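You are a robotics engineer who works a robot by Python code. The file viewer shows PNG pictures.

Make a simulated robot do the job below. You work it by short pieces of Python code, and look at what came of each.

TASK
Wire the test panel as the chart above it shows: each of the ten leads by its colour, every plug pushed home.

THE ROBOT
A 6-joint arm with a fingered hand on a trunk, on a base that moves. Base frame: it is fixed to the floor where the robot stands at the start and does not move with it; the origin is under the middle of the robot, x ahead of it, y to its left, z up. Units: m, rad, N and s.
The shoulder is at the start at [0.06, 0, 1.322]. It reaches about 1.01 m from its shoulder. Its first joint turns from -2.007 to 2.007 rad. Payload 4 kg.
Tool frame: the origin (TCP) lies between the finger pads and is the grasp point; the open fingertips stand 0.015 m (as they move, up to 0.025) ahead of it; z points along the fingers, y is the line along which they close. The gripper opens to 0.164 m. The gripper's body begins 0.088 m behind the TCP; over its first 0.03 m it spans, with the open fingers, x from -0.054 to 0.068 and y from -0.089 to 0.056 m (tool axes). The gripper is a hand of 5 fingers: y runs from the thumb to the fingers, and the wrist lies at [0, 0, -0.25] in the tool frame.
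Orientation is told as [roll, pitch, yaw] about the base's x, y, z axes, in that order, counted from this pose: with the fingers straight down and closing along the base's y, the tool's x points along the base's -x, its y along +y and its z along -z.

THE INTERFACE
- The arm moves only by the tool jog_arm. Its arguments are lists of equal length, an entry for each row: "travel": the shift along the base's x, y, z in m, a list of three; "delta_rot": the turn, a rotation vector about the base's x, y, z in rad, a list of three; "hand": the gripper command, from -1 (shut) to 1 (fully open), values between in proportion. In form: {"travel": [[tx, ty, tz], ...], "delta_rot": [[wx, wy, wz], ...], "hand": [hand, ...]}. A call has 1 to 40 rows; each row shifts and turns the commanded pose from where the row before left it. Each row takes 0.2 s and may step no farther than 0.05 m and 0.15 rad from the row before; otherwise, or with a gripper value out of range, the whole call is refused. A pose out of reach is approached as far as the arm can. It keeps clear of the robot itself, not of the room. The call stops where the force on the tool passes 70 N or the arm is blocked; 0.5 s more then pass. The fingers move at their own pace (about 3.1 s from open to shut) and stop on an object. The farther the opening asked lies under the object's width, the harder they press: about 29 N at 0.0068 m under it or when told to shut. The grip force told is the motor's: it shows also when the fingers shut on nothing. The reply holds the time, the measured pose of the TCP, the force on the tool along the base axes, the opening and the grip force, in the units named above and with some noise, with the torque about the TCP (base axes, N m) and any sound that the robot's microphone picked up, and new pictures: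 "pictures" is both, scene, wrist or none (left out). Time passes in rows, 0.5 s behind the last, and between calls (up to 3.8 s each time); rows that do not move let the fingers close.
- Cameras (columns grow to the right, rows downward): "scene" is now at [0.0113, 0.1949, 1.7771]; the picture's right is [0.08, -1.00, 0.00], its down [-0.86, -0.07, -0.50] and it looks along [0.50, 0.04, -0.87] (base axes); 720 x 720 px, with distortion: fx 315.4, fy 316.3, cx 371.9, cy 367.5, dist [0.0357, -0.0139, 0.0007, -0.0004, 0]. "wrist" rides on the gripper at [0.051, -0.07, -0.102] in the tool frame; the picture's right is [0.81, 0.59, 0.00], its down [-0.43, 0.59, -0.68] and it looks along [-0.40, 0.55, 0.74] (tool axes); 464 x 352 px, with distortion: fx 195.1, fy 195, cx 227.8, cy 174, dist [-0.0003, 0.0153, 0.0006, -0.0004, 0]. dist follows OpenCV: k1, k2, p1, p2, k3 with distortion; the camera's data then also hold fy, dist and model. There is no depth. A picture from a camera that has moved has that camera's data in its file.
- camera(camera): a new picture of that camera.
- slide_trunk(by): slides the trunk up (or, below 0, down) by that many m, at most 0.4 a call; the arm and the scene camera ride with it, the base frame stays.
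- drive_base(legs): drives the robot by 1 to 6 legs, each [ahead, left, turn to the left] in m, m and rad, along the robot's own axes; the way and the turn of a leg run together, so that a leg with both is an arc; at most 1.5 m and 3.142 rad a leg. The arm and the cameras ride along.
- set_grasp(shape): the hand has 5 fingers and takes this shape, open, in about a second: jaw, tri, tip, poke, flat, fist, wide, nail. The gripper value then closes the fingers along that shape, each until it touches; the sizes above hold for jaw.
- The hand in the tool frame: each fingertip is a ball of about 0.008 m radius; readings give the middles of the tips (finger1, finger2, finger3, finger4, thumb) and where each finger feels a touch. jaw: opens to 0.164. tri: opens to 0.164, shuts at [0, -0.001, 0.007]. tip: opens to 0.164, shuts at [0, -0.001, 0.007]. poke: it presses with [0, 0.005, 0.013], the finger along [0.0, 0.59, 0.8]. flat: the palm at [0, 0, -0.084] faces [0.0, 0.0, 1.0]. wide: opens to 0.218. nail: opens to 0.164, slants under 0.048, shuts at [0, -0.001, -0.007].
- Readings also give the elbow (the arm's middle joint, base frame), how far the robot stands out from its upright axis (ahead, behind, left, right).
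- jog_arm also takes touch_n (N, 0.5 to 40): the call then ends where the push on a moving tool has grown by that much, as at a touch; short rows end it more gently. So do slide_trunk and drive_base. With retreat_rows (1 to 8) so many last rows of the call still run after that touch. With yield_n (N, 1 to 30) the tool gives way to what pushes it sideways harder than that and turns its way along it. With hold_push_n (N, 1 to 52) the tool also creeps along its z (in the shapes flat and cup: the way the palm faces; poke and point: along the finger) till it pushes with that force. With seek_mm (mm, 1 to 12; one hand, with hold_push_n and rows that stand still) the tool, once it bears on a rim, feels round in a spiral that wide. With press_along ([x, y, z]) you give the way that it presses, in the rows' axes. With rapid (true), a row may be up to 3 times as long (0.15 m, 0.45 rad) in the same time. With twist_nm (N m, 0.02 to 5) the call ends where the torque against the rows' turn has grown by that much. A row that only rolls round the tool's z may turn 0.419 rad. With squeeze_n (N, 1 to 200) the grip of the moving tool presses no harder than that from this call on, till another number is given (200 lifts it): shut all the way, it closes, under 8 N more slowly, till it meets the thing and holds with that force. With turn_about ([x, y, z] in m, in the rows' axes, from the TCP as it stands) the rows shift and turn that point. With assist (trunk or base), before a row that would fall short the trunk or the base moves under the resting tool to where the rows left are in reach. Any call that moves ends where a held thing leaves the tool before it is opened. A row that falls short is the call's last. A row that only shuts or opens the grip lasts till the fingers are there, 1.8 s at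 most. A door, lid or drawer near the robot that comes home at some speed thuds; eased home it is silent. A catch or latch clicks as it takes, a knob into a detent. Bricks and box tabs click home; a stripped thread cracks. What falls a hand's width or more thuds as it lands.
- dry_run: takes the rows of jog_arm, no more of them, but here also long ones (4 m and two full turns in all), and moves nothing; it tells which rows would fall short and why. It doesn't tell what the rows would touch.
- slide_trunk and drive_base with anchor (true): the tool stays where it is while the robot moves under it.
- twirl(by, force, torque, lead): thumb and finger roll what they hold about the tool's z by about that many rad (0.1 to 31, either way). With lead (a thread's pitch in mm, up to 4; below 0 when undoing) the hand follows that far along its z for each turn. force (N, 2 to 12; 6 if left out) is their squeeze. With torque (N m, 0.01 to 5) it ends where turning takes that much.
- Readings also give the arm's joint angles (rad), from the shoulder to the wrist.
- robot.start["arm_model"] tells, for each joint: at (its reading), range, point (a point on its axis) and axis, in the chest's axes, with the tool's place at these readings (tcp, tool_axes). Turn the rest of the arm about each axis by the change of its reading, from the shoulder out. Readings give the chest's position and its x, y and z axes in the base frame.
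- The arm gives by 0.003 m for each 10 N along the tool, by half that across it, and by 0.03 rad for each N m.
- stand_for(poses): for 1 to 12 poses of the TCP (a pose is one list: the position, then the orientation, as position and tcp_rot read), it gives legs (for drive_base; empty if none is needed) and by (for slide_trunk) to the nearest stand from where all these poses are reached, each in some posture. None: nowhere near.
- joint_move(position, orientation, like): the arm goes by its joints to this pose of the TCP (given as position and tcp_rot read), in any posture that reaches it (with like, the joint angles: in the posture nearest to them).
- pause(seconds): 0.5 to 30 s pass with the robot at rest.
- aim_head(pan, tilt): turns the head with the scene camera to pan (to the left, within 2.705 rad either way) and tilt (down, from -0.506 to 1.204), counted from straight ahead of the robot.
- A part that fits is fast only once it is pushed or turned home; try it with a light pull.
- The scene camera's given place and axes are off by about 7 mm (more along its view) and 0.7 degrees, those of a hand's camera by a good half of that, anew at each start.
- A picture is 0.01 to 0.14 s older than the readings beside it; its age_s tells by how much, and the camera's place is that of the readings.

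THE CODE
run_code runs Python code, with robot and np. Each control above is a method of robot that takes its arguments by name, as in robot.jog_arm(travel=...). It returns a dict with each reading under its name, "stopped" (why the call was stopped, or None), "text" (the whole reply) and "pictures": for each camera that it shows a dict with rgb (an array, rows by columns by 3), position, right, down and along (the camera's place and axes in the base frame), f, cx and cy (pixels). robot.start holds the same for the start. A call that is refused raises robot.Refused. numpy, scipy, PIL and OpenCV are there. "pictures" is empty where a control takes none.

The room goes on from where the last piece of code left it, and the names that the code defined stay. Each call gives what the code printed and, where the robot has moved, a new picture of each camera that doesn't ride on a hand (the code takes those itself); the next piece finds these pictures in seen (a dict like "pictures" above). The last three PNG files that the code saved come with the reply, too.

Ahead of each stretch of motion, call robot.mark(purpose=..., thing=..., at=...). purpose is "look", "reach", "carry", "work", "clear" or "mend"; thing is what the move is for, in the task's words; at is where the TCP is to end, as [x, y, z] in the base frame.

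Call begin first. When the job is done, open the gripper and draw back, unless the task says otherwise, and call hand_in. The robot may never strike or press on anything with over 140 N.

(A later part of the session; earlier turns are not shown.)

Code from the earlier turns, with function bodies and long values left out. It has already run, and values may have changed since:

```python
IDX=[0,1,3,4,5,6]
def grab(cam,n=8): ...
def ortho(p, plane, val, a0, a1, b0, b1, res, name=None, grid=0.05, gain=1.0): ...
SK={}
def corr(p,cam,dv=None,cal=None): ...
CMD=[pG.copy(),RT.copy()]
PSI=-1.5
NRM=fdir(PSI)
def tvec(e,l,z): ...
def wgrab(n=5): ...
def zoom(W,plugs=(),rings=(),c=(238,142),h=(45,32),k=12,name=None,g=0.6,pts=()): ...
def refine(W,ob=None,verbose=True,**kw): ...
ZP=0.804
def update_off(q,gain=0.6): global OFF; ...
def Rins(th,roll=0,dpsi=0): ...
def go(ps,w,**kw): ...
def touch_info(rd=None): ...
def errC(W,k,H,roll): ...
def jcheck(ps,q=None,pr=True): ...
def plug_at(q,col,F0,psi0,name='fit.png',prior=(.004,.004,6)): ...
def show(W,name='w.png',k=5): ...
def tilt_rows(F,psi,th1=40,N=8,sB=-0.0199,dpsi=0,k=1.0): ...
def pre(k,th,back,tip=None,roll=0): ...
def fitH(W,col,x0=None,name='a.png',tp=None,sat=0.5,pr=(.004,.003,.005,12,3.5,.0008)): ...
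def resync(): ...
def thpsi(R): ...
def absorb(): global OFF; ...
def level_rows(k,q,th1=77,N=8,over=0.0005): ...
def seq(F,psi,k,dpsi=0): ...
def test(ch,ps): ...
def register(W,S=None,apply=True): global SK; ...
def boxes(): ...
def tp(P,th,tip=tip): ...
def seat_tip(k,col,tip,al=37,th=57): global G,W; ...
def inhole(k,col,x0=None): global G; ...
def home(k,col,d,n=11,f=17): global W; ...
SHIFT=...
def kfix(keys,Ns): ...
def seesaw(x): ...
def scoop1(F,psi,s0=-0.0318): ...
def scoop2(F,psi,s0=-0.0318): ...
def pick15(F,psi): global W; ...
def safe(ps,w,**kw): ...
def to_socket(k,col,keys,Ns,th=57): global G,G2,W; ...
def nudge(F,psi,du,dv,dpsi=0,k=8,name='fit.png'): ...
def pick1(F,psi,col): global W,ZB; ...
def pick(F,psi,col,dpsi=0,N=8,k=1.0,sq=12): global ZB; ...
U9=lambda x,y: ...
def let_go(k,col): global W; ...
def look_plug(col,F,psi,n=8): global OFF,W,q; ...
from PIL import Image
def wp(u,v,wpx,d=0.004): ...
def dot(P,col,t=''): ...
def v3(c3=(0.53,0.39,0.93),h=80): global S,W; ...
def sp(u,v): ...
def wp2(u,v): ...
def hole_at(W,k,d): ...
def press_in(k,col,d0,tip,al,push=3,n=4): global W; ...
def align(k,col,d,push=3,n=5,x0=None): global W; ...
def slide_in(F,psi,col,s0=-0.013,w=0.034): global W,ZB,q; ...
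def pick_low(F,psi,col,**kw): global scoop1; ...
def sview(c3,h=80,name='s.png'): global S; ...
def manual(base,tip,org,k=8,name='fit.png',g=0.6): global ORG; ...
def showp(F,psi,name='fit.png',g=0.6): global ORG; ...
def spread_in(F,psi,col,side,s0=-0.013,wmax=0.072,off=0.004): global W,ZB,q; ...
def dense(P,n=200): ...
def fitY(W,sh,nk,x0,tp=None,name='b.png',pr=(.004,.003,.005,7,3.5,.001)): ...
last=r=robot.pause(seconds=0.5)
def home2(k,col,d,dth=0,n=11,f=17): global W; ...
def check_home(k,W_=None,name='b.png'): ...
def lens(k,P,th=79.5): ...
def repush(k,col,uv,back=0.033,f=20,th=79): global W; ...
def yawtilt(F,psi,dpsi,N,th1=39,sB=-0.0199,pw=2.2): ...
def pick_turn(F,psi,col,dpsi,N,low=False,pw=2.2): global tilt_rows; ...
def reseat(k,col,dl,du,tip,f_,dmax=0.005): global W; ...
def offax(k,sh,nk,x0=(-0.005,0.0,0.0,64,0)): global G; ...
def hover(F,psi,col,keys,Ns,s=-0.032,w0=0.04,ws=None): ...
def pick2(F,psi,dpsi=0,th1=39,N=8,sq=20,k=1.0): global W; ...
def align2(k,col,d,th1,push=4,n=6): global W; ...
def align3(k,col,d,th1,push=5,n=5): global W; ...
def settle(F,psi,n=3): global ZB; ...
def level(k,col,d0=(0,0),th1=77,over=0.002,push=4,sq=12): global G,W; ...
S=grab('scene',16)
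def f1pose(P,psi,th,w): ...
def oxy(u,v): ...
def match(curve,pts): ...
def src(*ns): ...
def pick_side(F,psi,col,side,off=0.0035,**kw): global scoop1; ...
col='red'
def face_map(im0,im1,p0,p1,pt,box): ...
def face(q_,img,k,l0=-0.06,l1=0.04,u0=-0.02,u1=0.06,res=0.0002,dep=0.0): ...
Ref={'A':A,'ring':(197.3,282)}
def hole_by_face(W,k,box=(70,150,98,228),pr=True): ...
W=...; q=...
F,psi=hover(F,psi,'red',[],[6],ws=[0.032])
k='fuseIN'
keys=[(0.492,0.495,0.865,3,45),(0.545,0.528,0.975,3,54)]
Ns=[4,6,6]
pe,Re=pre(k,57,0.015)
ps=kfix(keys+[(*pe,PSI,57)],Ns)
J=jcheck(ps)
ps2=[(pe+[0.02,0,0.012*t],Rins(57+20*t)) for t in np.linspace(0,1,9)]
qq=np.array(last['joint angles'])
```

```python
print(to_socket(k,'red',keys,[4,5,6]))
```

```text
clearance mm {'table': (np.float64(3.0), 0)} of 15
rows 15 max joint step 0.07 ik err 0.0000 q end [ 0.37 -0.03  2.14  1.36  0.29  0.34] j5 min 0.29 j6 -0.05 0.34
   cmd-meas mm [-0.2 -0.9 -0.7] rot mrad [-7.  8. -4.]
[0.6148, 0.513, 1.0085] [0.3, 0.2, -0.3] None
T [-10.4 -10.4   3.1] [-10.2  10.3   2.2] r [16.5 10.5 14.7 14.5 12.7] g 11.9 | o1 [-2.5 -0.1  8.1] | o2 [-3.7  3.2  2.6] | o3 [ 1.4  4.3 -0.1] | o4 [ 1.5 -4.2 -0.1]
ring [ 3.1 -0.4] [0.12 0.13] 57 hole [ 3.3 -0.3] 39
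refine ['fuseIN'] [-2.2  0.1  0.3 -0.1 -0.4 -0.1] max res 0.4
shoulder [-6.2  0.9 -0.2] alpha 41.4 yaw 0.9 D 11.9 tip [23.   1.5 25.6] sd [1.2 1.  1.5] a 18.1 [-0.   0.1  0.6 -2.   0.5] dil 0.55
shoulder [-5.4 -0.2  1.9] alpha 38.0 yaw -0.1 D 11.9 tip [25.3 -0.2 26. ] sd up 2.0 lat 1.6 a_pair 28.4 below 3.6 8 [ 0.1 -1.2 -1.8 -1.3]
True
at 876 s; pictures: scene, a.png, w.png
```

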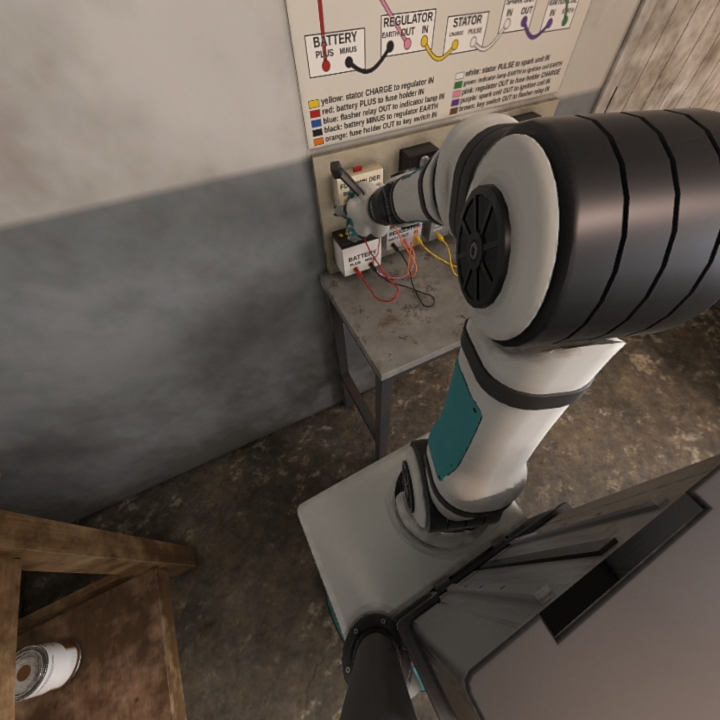

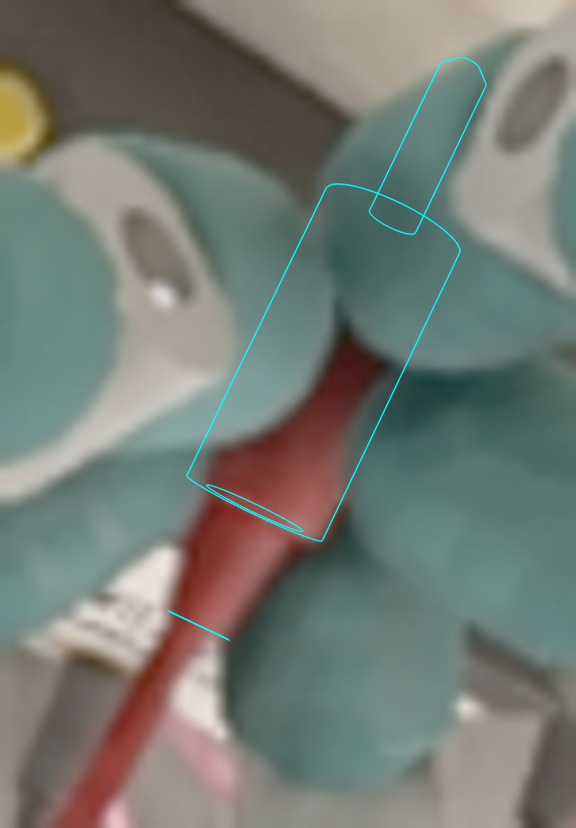

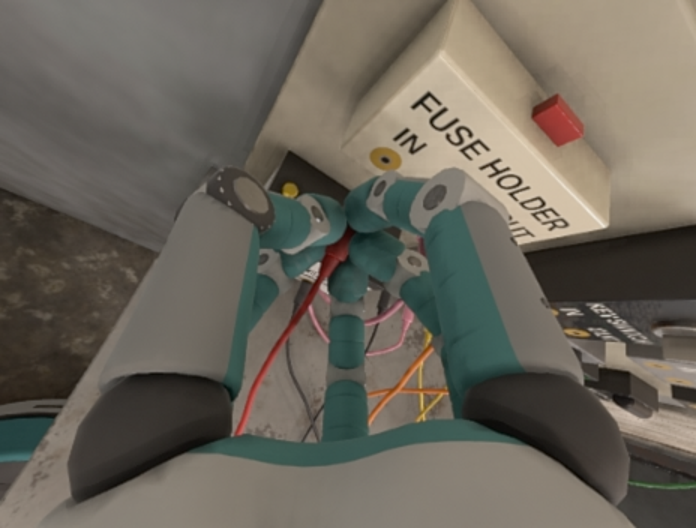

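```python
def set_ref(W,k):
    Ref['A']=face(W['q'],W['rgbf'],k);Ref['ring']=(200,300);Image.fromarray(np.clip(Ref['A']*1.15,0,255).astype(np.uint8)).save('b.png')
set_ref(W,k);tip=tvec(.0232,.001,.0256);print(seat_tip(k,col,tip,al=41,th=57))
```

```text
clearance mm {'fuseIN': (np.float64(4.3), 6)} of 7
rows 7 max joint step 0.03 ik err 0.0000 q end [0.36 0.02 2.08 1.33 0.28 0.38] j5 min 0.28 j6 0.35 0.38
   cmd-meas mm [ 0.   0.9 -3. ] rot mrad [-6.  8.  6.]
[0.6312, 0.5075, 1.0122] [-0.7, 1.2, 0.3] stopped in row 7: 
T [-10.4 -10.4   3.1] [-10.2  10.3   2.2] r [16.1  9.7 14.7 14.5 12.7] g 11.9 | o1 [-2.4 -1.5  8.8] | o2 [-4.2  3.6  4.8] | o3 [ 0.4  5.4 -0.9] | o4 [ 2.  -4.  -0.2] | o5 [-3.3 -3.1  2. ]
ring [3.9 2.1] [0.31 0.19] 21 hole [4.5 4.2] 11
refine ['fuseIN'] [-2.5 -1.3 -0.1  0.3 -0.4 -0.1] max res 0.6
tip: in 2.0 up 0.8 left 0.2 | if on the face: up 3.5 left 1.4 | if at hole height: in 2.7 left -0.2 | B back 35.4 up -14.6 left -0.6 | plug pitch 16.3 yaw -0.3
True
at 878 s; pictures: scene, b.png, a.png
```

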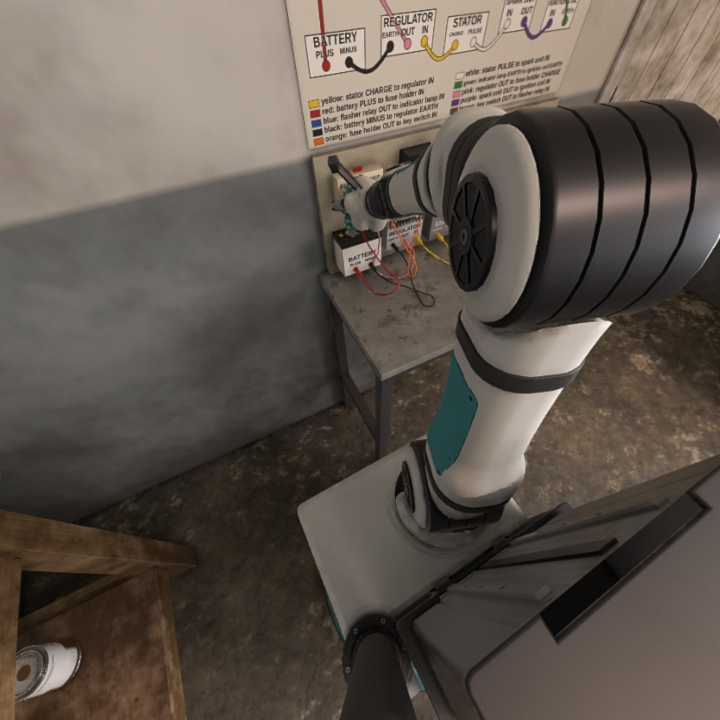

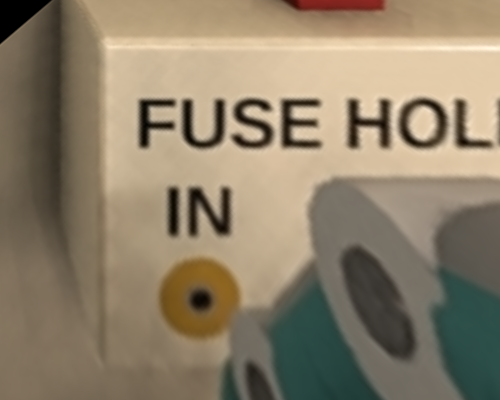

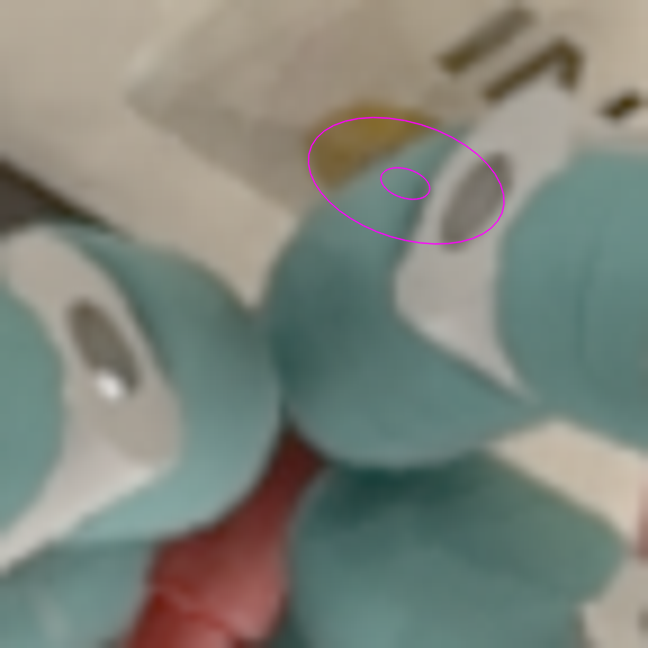

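```python
W=wgrab(8);B=hole_by_face(W,k,box=(90,160,128,262));G=fitH(W,col,[-0.005,0.001,0.0,42,0]);errC(W,k,G,0);errC(W,k,dict(tip=tip,f=G['f']),0);Image.fromarray(np.clip(B*1.15,0,255).astype(np.uint8)).save('b.png')
```

```text
match 0.94 [10 -5] [3. 1.]
refine ['fuseIN'] [-2.  -0.6 -0.   0.2 -0.4 -0.1] max res 0.4
shoulder [-7.   1.  -0.7] alpha 40.4 yaw 1.4 D 11.9 tip [22.7  1.9 24.6] sd [1.2 1.  1.5] a 17.7 [ 0.1  0.1  0.7 -2.1  0.3] dil 0.72
tip: in 0.5 up 1.0 left 0.3 | if on the face: up 1.8 left 0.7 | if at hole height: in 1.3 left -0.1 | B back 35.8 up -14.5 left -1.4 | plug pitch 16.8 yaw 1.1
tip: in 1.7 up 0.9 left -0.6 | if on the face: up 3.1 left 0.4 | if at hole height: in 2.3 left -1.0 | B back 35.8 up -14.5 left -1.4 | plug pitch 16.8 yaw 1.1
at 878 s; pictures: a.png, b.png
```

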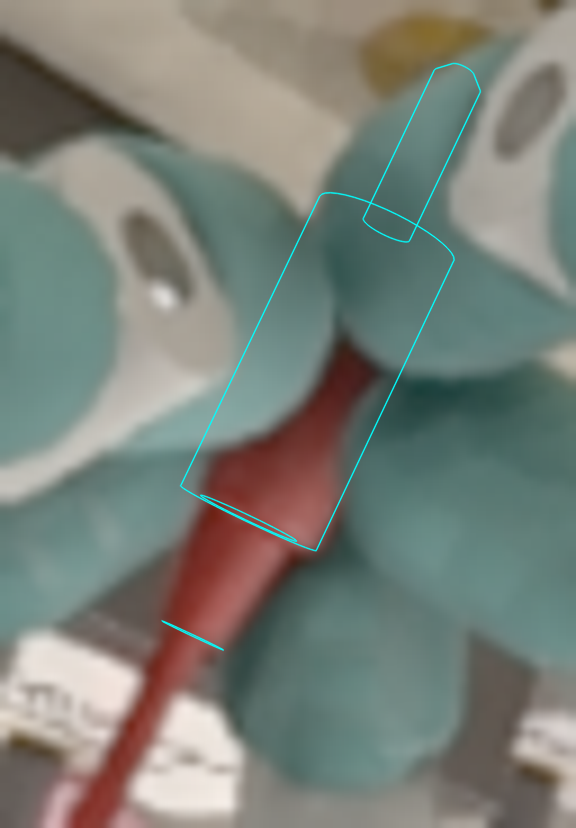

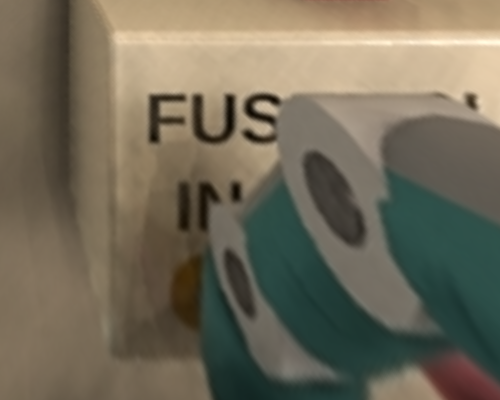

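```python
print(level(k,col,(0,-0.001),over=0.006,th1=77,sq=10));B=hole_by_face(W,k,box=(90,160,128,262))
```

```text
shift [0.  0.7 9.1]
   cmd-meas mm [0. 0. 0.] rot mrad [-7.  3.  2.]
[0.6333, 0.5091, 1.0184] [-1.9, 0.5, -0.5] None 0.0274
T [-8.7 -8.2  2.3] [-9.6 10.3  1.6] r [10.8 10.8 11.9 14.1 12.3] g 10.1 | o2 [-0.8  4.5 -0.6] | o3 [ 3.5  3.1 -2. ] | o4 [ 4.  -4.4  0.7]
ring [4.7 2.1] [0.48 0.17] 13 hole [-1.  -4.8] 7
refine ['fuseIN'] [-2.9 -1.2 -0.2  0.3 -0.5 -0.1] max res 1.3
tip: in -2.0 up 19.7 left 0.6 | if on the face: up 18.3 left -0.2 | if at hole height: in 27.6 left -12.1 | B back 31.5 up -5.2 left -0.0 | plug pitch 34.3 yaw 1.1
True
match 0.98 [17 -8] [4.7 1. ]
refine ['fuseIN'] [-3.5 -0.7 -0.1  0.2 -0.5 -0.1] max res 0.5
at 880 s; pictures: scene, a.png
```

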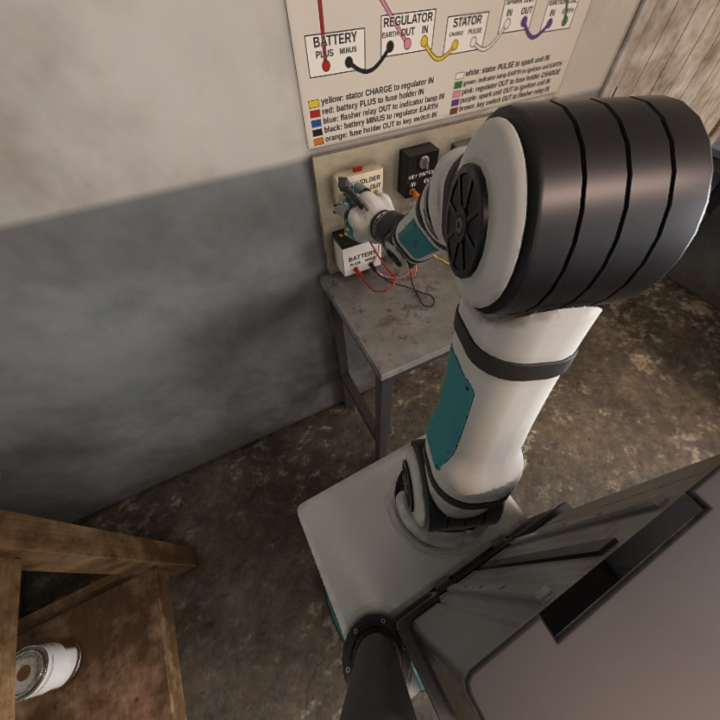

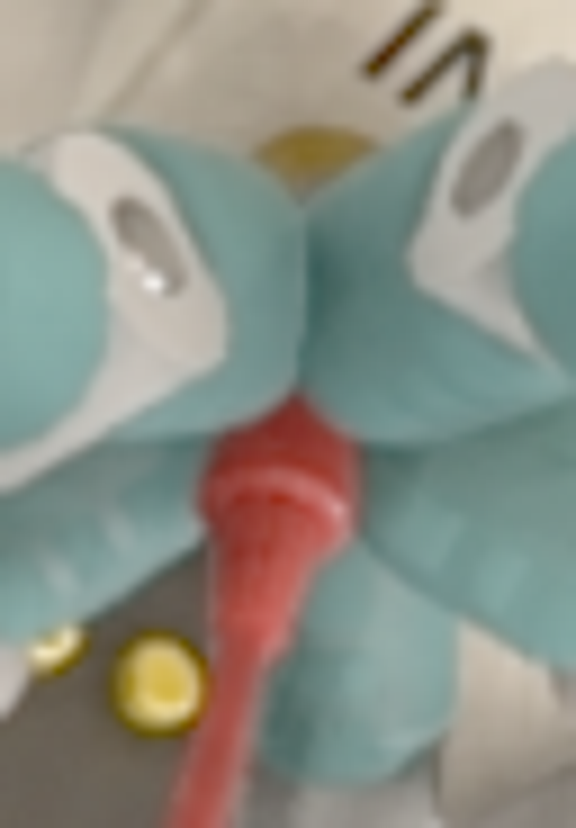

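```python
d=offax(k,U9(274,515),U9(248,642),x0=(-0.003,0,0,72,0));print(d*1e3)
```

```text
shoulder [-3.2  1.4 -4.7] alpha 78.6 yaw -0.4 D 11.9 tip [ 4.5  1.1 33.5] a 18.2 [ 0.   1.  -0.3 -0.3 -0.2 -0.9  1.   0.9 -1.   0.4 -0.1]
shoulder back 37.1 up 1.4 left 0.5
tip: in 1.9 up 0.6 left 0.2 | if on the face: up 2.1 left 1.0 | if at hole height: in 2.6 left -0.1 | B back 31.9 up -5.8 left 0.2 | plug pitch -1.4 yaw -0.5
[-0.0143 -0.5454 -1.4485]
at 880 s; pictures: b.png
```

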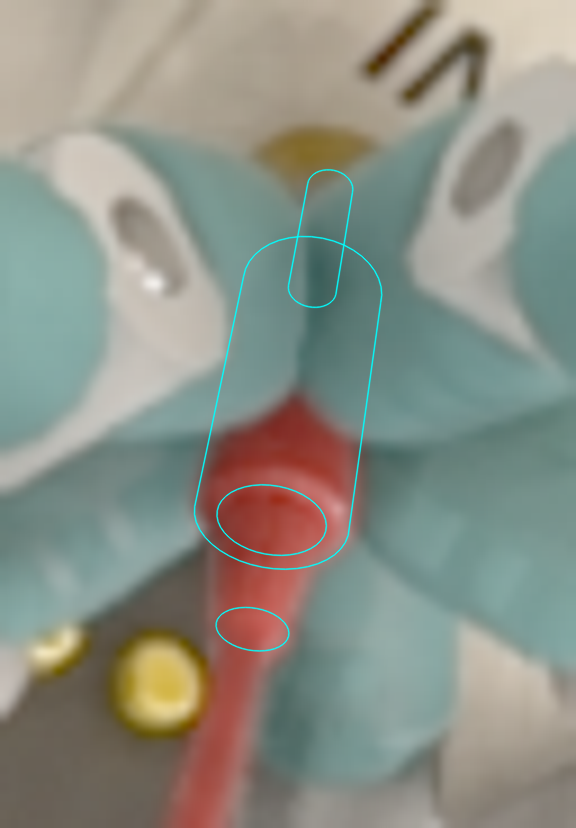

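```python
print(home2(k,col,d,dth=2,n=13,f=20))
```

```text
theta 76.8 78.8
   cmd-meas mm [0. 0. 0.] rot mrad [-3. 12.  5.]
[0.6445, 0.5095, 1.0186] [-19.3, 1.9, 1.0] None HEARD snap
T [-7.6 -9.   1. ] [-8.7  9.4  0.9] r [ 8.9  9.6 11.8 12.8 10.4] g 16.2 | o1 [-5.3 -3.  -0.6] | o2 [-1.7  4.8 -0.1] | o3 [ 2.9  4.6 -1. ] | o4 [ 2.8 -4.5  0.4] | o5 [-2.7 -3.1  0.4]
True
at 883 s; pictures: scene
```

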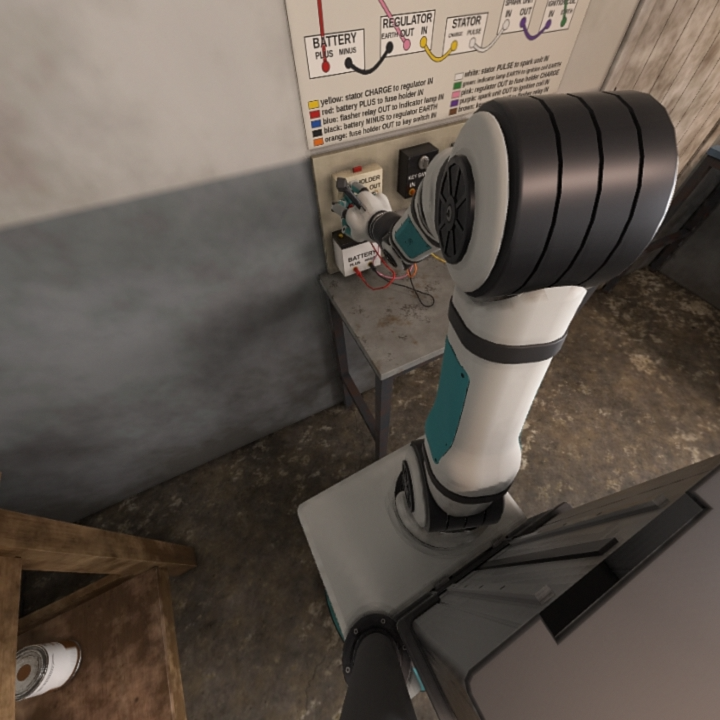

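```python
let_go(k,col);v3((0.57,0.47,0.95),h=70);print(CMD[0],thpsi(CMD[1]),last['joint angles'])
```

```text
cmd-meas mm [-2.3  2.9 -1.9] rot mrad [-5.  6. -1.]
[0.6216, 0.5068, 1.0242] [0.0, 0.3, 0.7]
[0.6216 0.509  1.0231] (np.float64(-1.6370828489557132), np.float64(76.6533495152095)) [0.41, 0.01, 0.0, 2.279, 2.433, 0.597, -0.719]
at 884 s; pictures: scene, b.png, s.png, w.png
```

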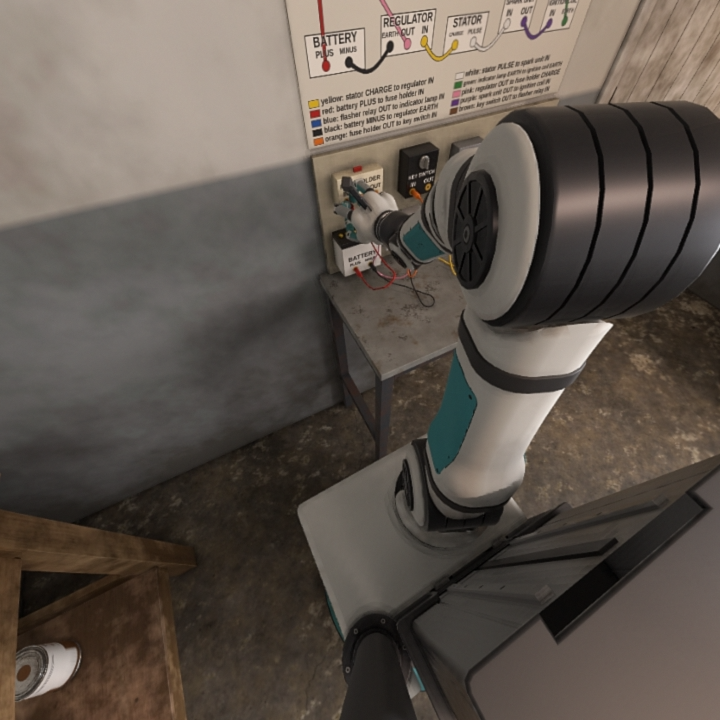

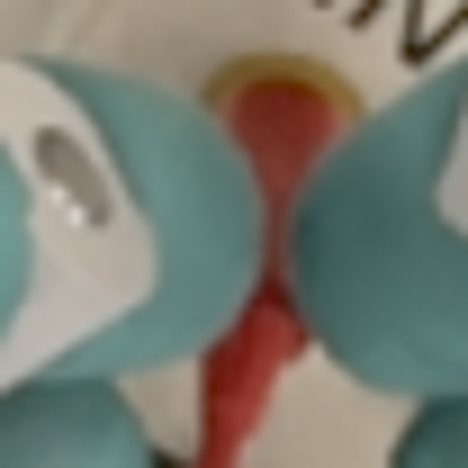

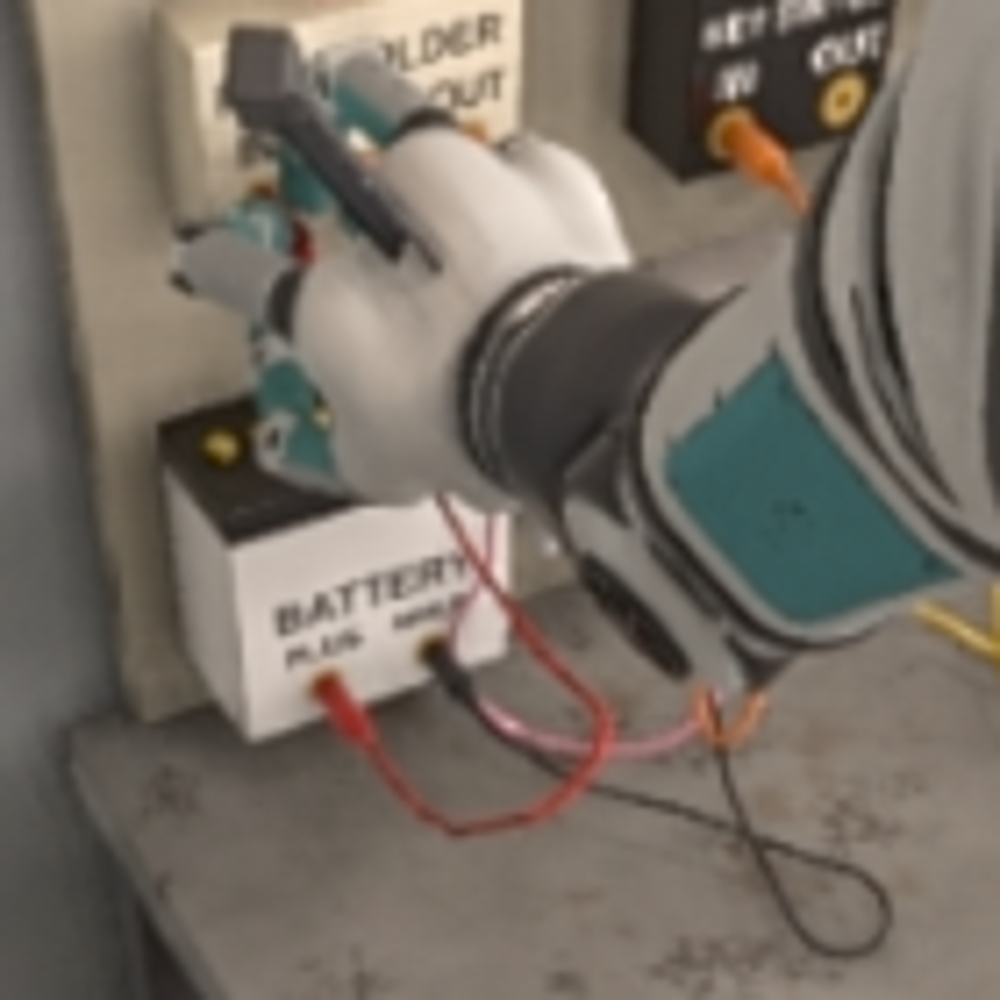

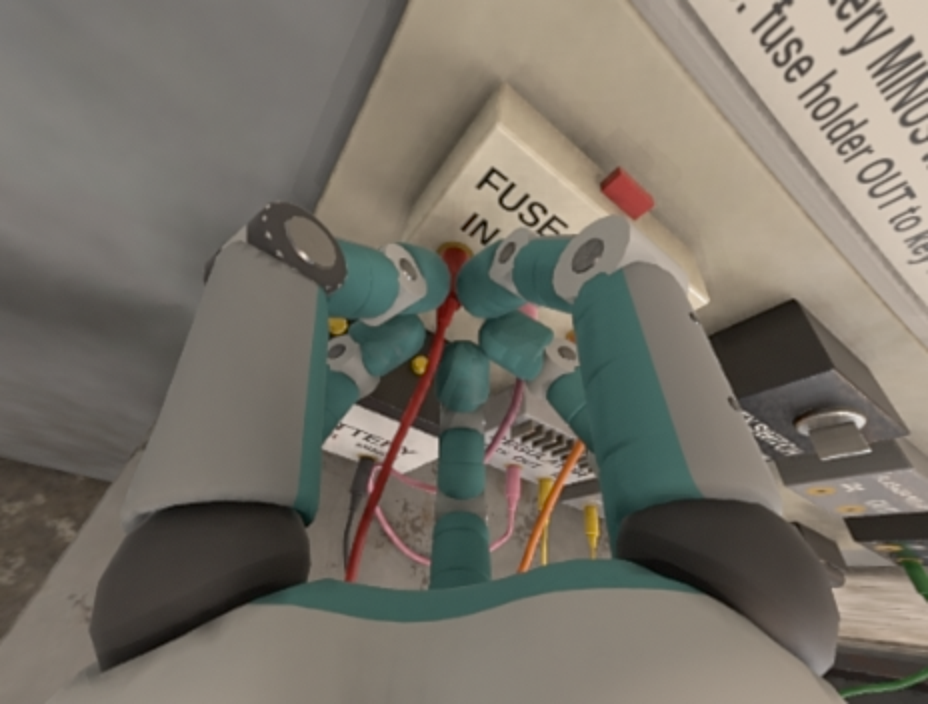

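```python
print(last['width'],last['grasp_force']);touch_info();print(last['chest position'],{k_:last[k_] for k_ in last if 'base' in k_ or 'stand' in k_})
Sc=corr(S,'scene');print(Sc['position']);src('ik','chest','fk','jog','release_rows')
```

```text
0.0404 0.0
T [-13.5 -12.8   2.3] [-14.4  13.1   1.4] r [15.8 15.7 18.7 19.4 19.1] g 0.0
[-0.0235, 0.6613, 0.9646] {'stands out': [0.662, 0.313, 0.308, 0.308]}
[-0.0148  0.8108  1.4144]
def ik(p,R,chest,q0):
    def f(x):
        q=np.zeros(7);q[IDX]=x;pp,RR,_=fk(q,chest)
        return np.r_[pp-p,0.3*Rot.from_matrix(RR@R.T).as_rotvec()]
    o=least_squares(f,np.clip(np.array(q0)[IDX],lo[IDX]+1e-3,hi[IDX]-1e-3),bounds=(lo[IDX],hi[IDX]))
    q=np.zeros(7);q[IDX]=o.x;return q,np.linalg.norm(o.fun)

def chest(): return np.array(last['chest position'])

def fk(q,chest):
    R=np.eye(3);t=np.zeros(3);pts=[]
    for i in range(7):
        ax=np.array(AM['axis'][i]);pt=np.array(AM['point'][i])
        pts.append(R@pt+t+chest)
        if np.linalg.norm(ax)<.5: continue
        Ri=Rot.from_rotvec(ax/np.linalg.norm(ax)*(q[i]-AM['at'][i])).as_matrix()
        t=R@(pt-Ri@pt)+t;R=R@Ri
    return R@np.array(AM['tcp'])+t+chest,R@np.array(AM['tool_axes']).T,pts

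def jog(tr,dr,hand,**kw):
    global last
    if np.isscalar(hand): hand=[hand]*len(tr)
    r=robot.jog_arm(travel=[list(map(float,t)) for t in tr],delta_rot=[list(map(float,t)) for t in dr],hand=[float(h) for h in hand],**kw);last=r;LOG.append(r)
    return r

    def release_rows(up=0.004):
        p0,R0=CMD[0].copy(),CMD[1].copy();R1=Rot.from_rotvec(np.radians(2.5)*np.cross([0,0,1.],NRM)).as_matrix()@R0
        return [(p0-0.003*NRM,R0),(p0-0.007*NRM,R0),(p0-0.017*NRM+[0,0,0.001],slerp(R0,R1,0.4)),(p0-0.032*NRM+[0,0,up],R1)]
at 884 s; pictures: none, as the robot has not moved
```

```python
ps=kfix([(0.585,0.511,1.04,0,73),(0.50,0.51,1.06,6,58)],[3,6]);print(np.array([x[0] for x in ps]).round(3))
if safe(ps,0.04):
    robot.mark(purpose='clear',thing='red plug',at=ps[-1][0].tolist())
    r=go(ps,0.044);print(r['position'],r['contact_force'],r['stopped'],r['joint angles']);touch_info();v3((0.57,0.42,0.93),h=75)
```

```text
[[0.616 0.509 1.026]
 [0.603 0.51  1.032]
 [0.585 0.511 1.04 ]
 [0.565 0.511 1.047]
 [0.546 0.511 1.052]
 [0.528 0.511 1.055]
 [0.513 0.511 1.058]
 [0.504 0.51  1.06 ]
 [0.5   0.51  1.06 ]]
clearance mm {} of 9
rows 9 max joint step 0.26 ik err 0.0096 q end [ 0.6  -0.31  2.29  1.16  0.65  0.39] j5 min 0.50 j6 -0.72 0.39
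at 884 s; pictures: none, as the robot has not moved
```

```python
ps=kfix([(0.585,0.511,1.04,0,72),(0.515,0.51,1.045,4,42)],[3,8])
if safe(ps,0.04):
    robot.mark(purpose='clear',thing='red plug',at=ps[-1][0].tolist())
    r=go(ps,0.044);print(r['position'],r['contact_force'],r['stopped'],r['joint angles']);touch_info();v3((0.57,0.42,0.93),h=75)
```

```text
clearance mm {} of 11
rows 11 max joint step 0.32 ik err 0.0000 q end [ 0.47 -0.24  2.12  0.57  0.69  1.  ] j5 min 0.45 j6 -0.71 1.0
   cmd-meas mm [ 1.  0. -0.] rot mrad [-0.  8. -3.]
[0.514, 0.51, 1.045] [-0.3, 0.5, -0.3] None [0.489, -0.237, 0.0, 2.121, 0.597, 0.691, 0.969]
T [-23.4 -17.5   7. ] [-24.   16.4   6.6] r [29.7 29.6 29.2 29.1 29. ] g 0.1
at 887 s; pictures: scene, s.png, w.png
```

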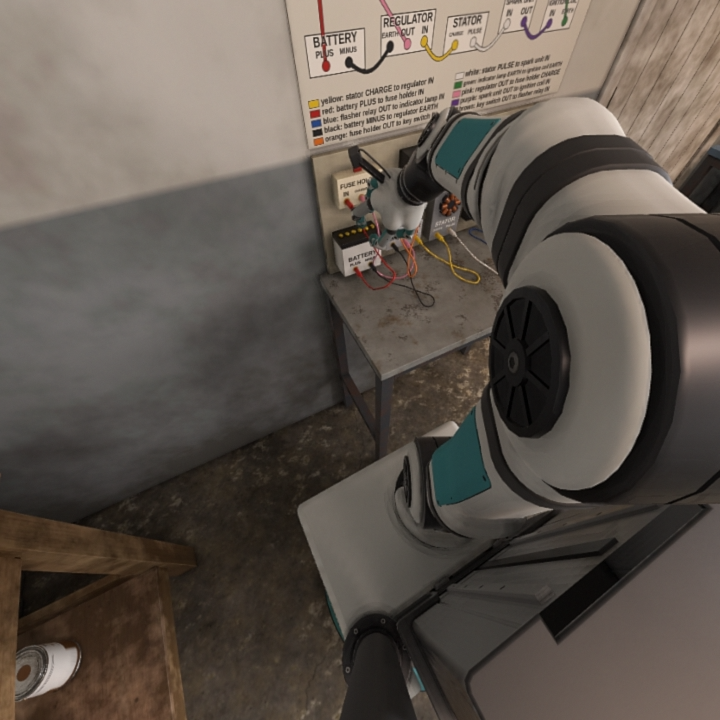

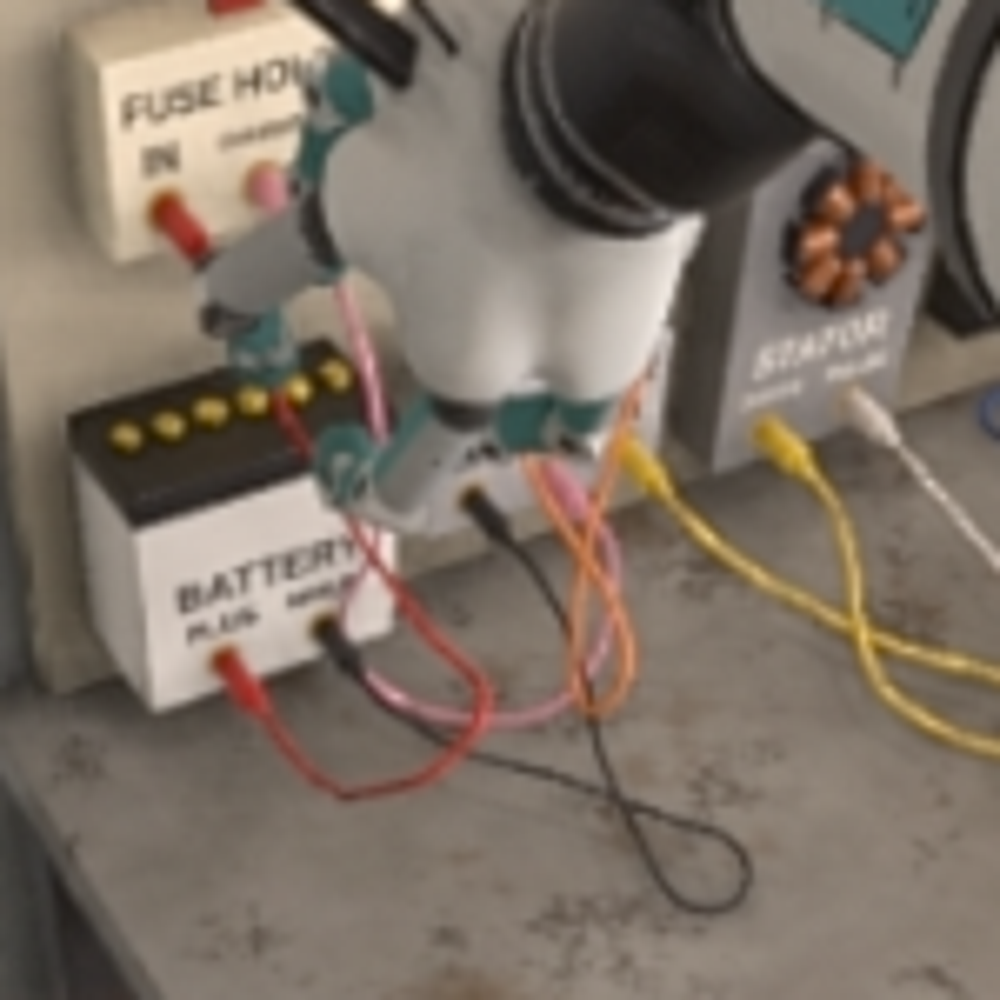

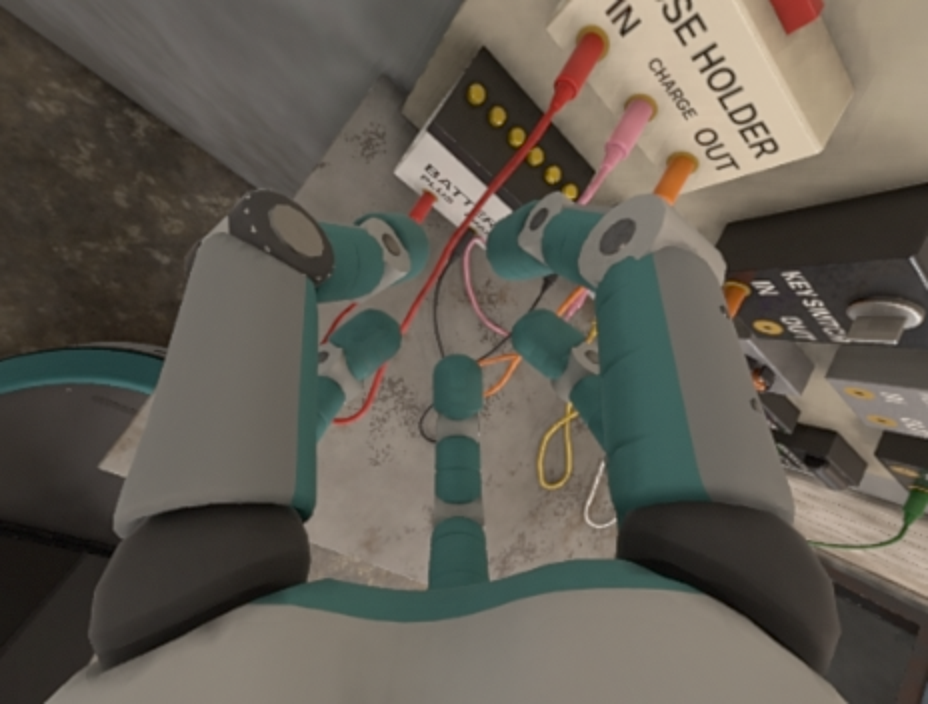

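```python
W=wgrab(12);q=refine(W)
zoom(q,[(SK[k_],NRM) for k_ in('fuseIN','fuseCH','fuseOUT','keyIN')],rings=[SK[k_] for k_ in('fuseIN','fuseCH','fuseOUT','keyIN')],c=(325,85),h=(65,85),k=6,g=0.7,name='a.png')
Image.fromarray(np.clip(255*(W['rgbf']/255)**0.7,0,255).astype(np.uint8)[0:170,260:390]).resize((780,1020),Image.LANCZOS).save('b.png')
```

```text
refine ['flIN'] [-0.2  0.9  0.1 -0.5 -0.2  0.5] max res 0.8
at 887 s; pictures: a.png, b.png
```

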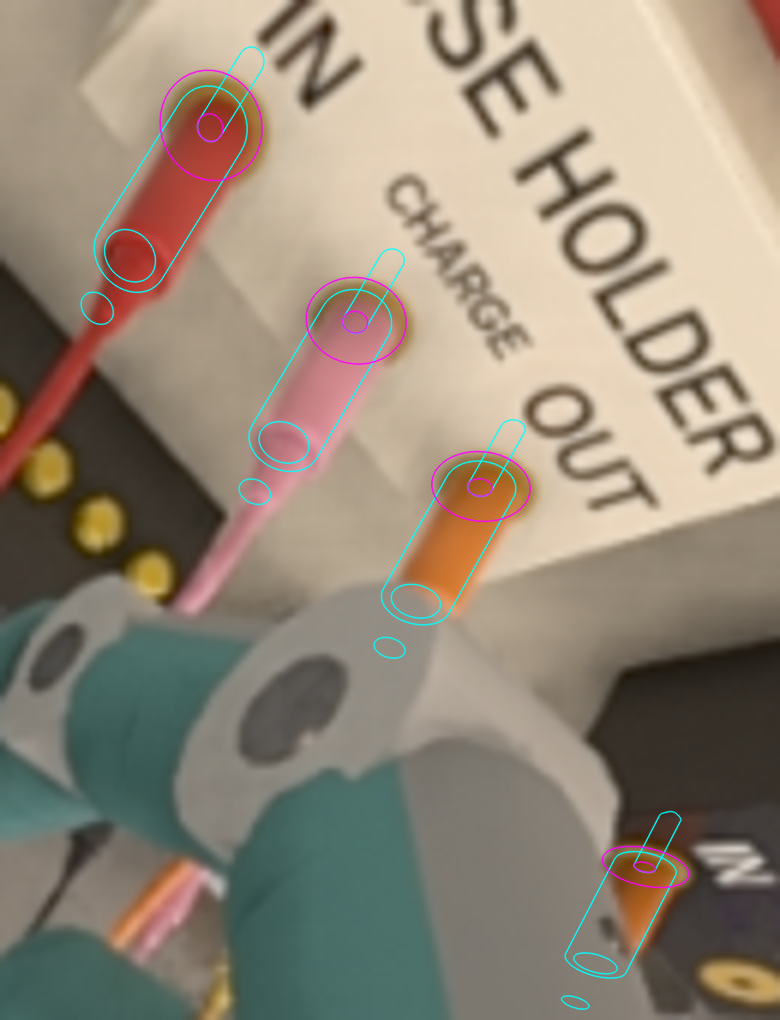

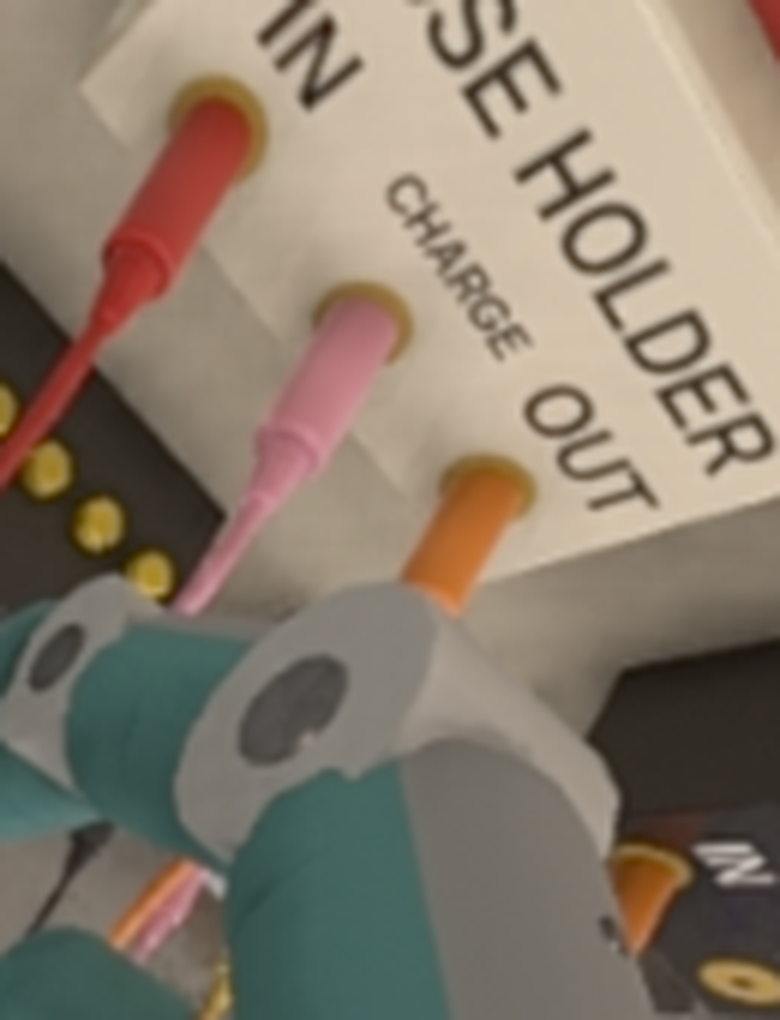

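```python
print(last['text'][-700:])
robot.mark(purpose='reach',thing='brown lead',at=(CMD[0]+[0,-0.255,0]).tolist())
last=r=robot.drive_base(legs=[[0,-0.255,0]]);print(r['chest position'],r['position'],r['stopped'],r['contact_force'])
resync();SHIFT+=register(wgrab(5),grab('scene',4))*1e-3*[1,1,0];print(SHIFT);v3((0.52,0.05,0.83),h=80)
```

```text
2.8]
contact_force: [-0.3, 0.5, -0.3]
ft_torque: [0.02, -0.01, 0.04]
width: 0.0431
grasp_force: 0.1
shape: jaw
fingertips: [[0.0282, -0.0092, 0.0065], [0.0171, 0.0241, 0.0062], [-0.0168, 0.0239, 0.007], [-0.0279, -0.0082, 0.0066], [-0.0002, -0.029, 0.0074]]
joint angles: [0.489, -0.237, 0.0, 2.121, 0.597, 0.691, 0.969]
elbow: [-0.0065, 0.6833, 1.3154]
joints allow a turn about the tool's z of: [1.92, -3.84]
trunk travel left (down, up): [-0.493, 0.497]
robot x, y, heading: [-0.022, 0.6611, 0.001]
stands out: [0.58, 0.313, 0.308, 0.308]
chest position: [-0.0238, 0.6614, 0.9647]
chest axes: [[1.0, 0.0014, -0.0004], [-0.0014, 1.0, -0.0005], [0.0004, 0.0005, 1.0]]
head pan, tilt: [-0.497, 0.981]
[-0.0233, 0.4007, 0.9642] [0.5157, 0.2501, 1.0435] None [0.2, -0.1, 0.2]
[('keyOUT', 195), ('flIN', 195), ('lampIN', 195), ('keyOUT', 315)] [ 0.2 -1.6 -0.7] [ 0.4 -0.2 -0.1 -0.  -0.4  1.  -1.6 -0.4]
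[0.0014 0.0015 0.    ]
at 889 s; pictures: scene, s.png, w.png
```

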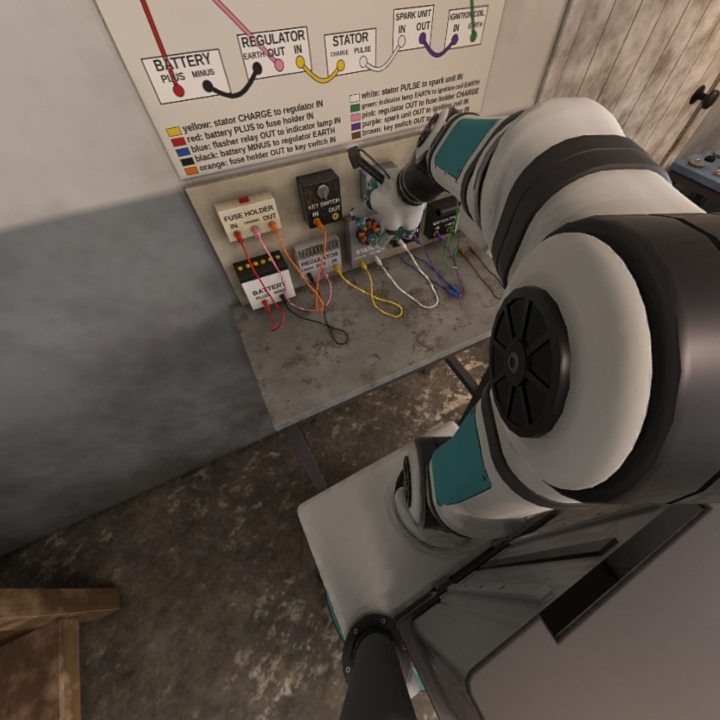

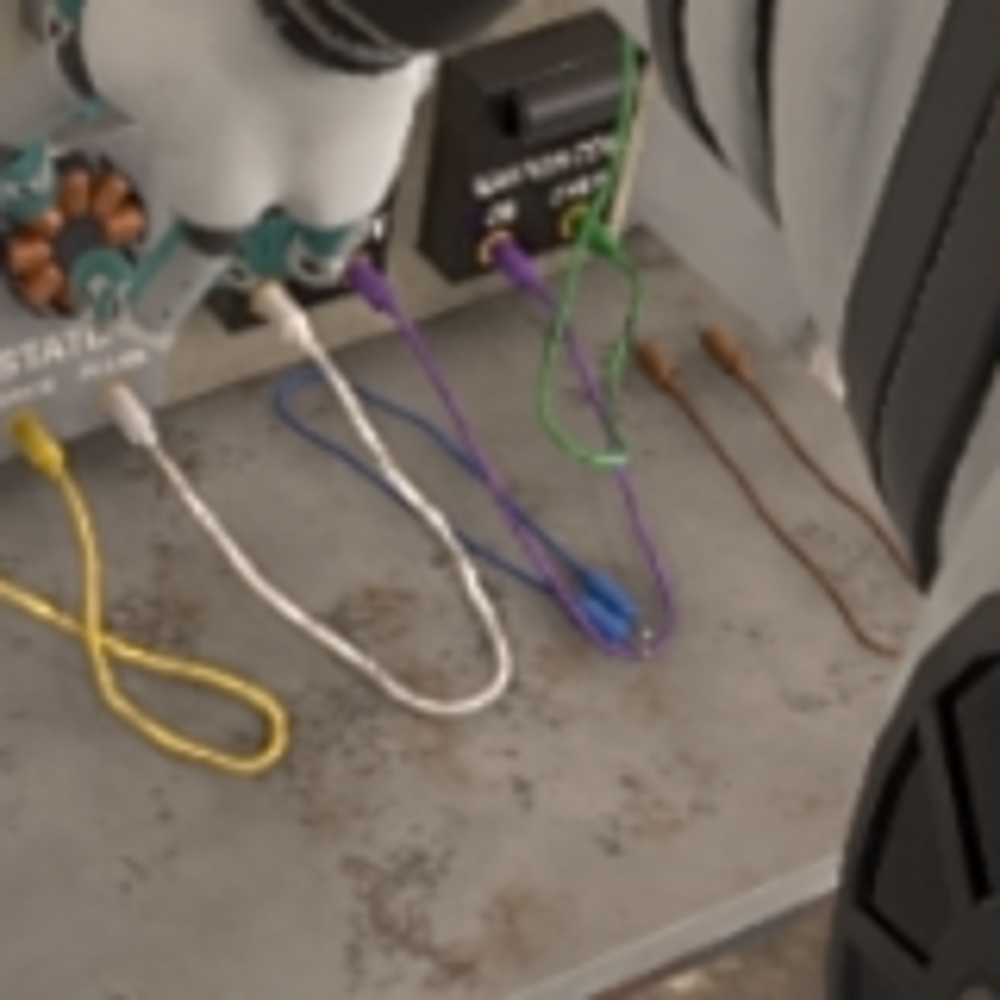

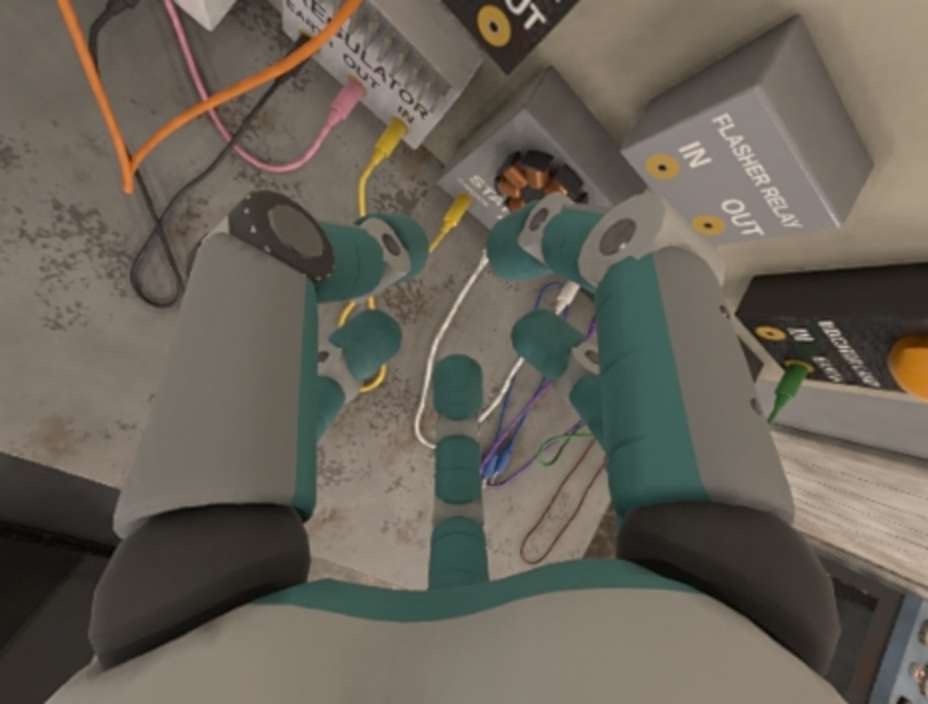

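```python
S=grab('scene',10);W=wgrab(10);Sc=corr(S,'scene');qw=refine(W)
ortho(Sc,'z',0.802,-0.18,0.30,0.29,0.69,0.0005,'o.png',gain=1.3);ortho(qw,'z',0.802,-0.18,0.30,0.29,0.69,0.0005,'a.png',gain=1.3)
```

```text
refine ['keyOUT', 'regOUT'] [ 0.4 -0.4  0.1  0.   0.6  0.2] max res 2.2
at 889 s; pictures: o.png, a.png
```

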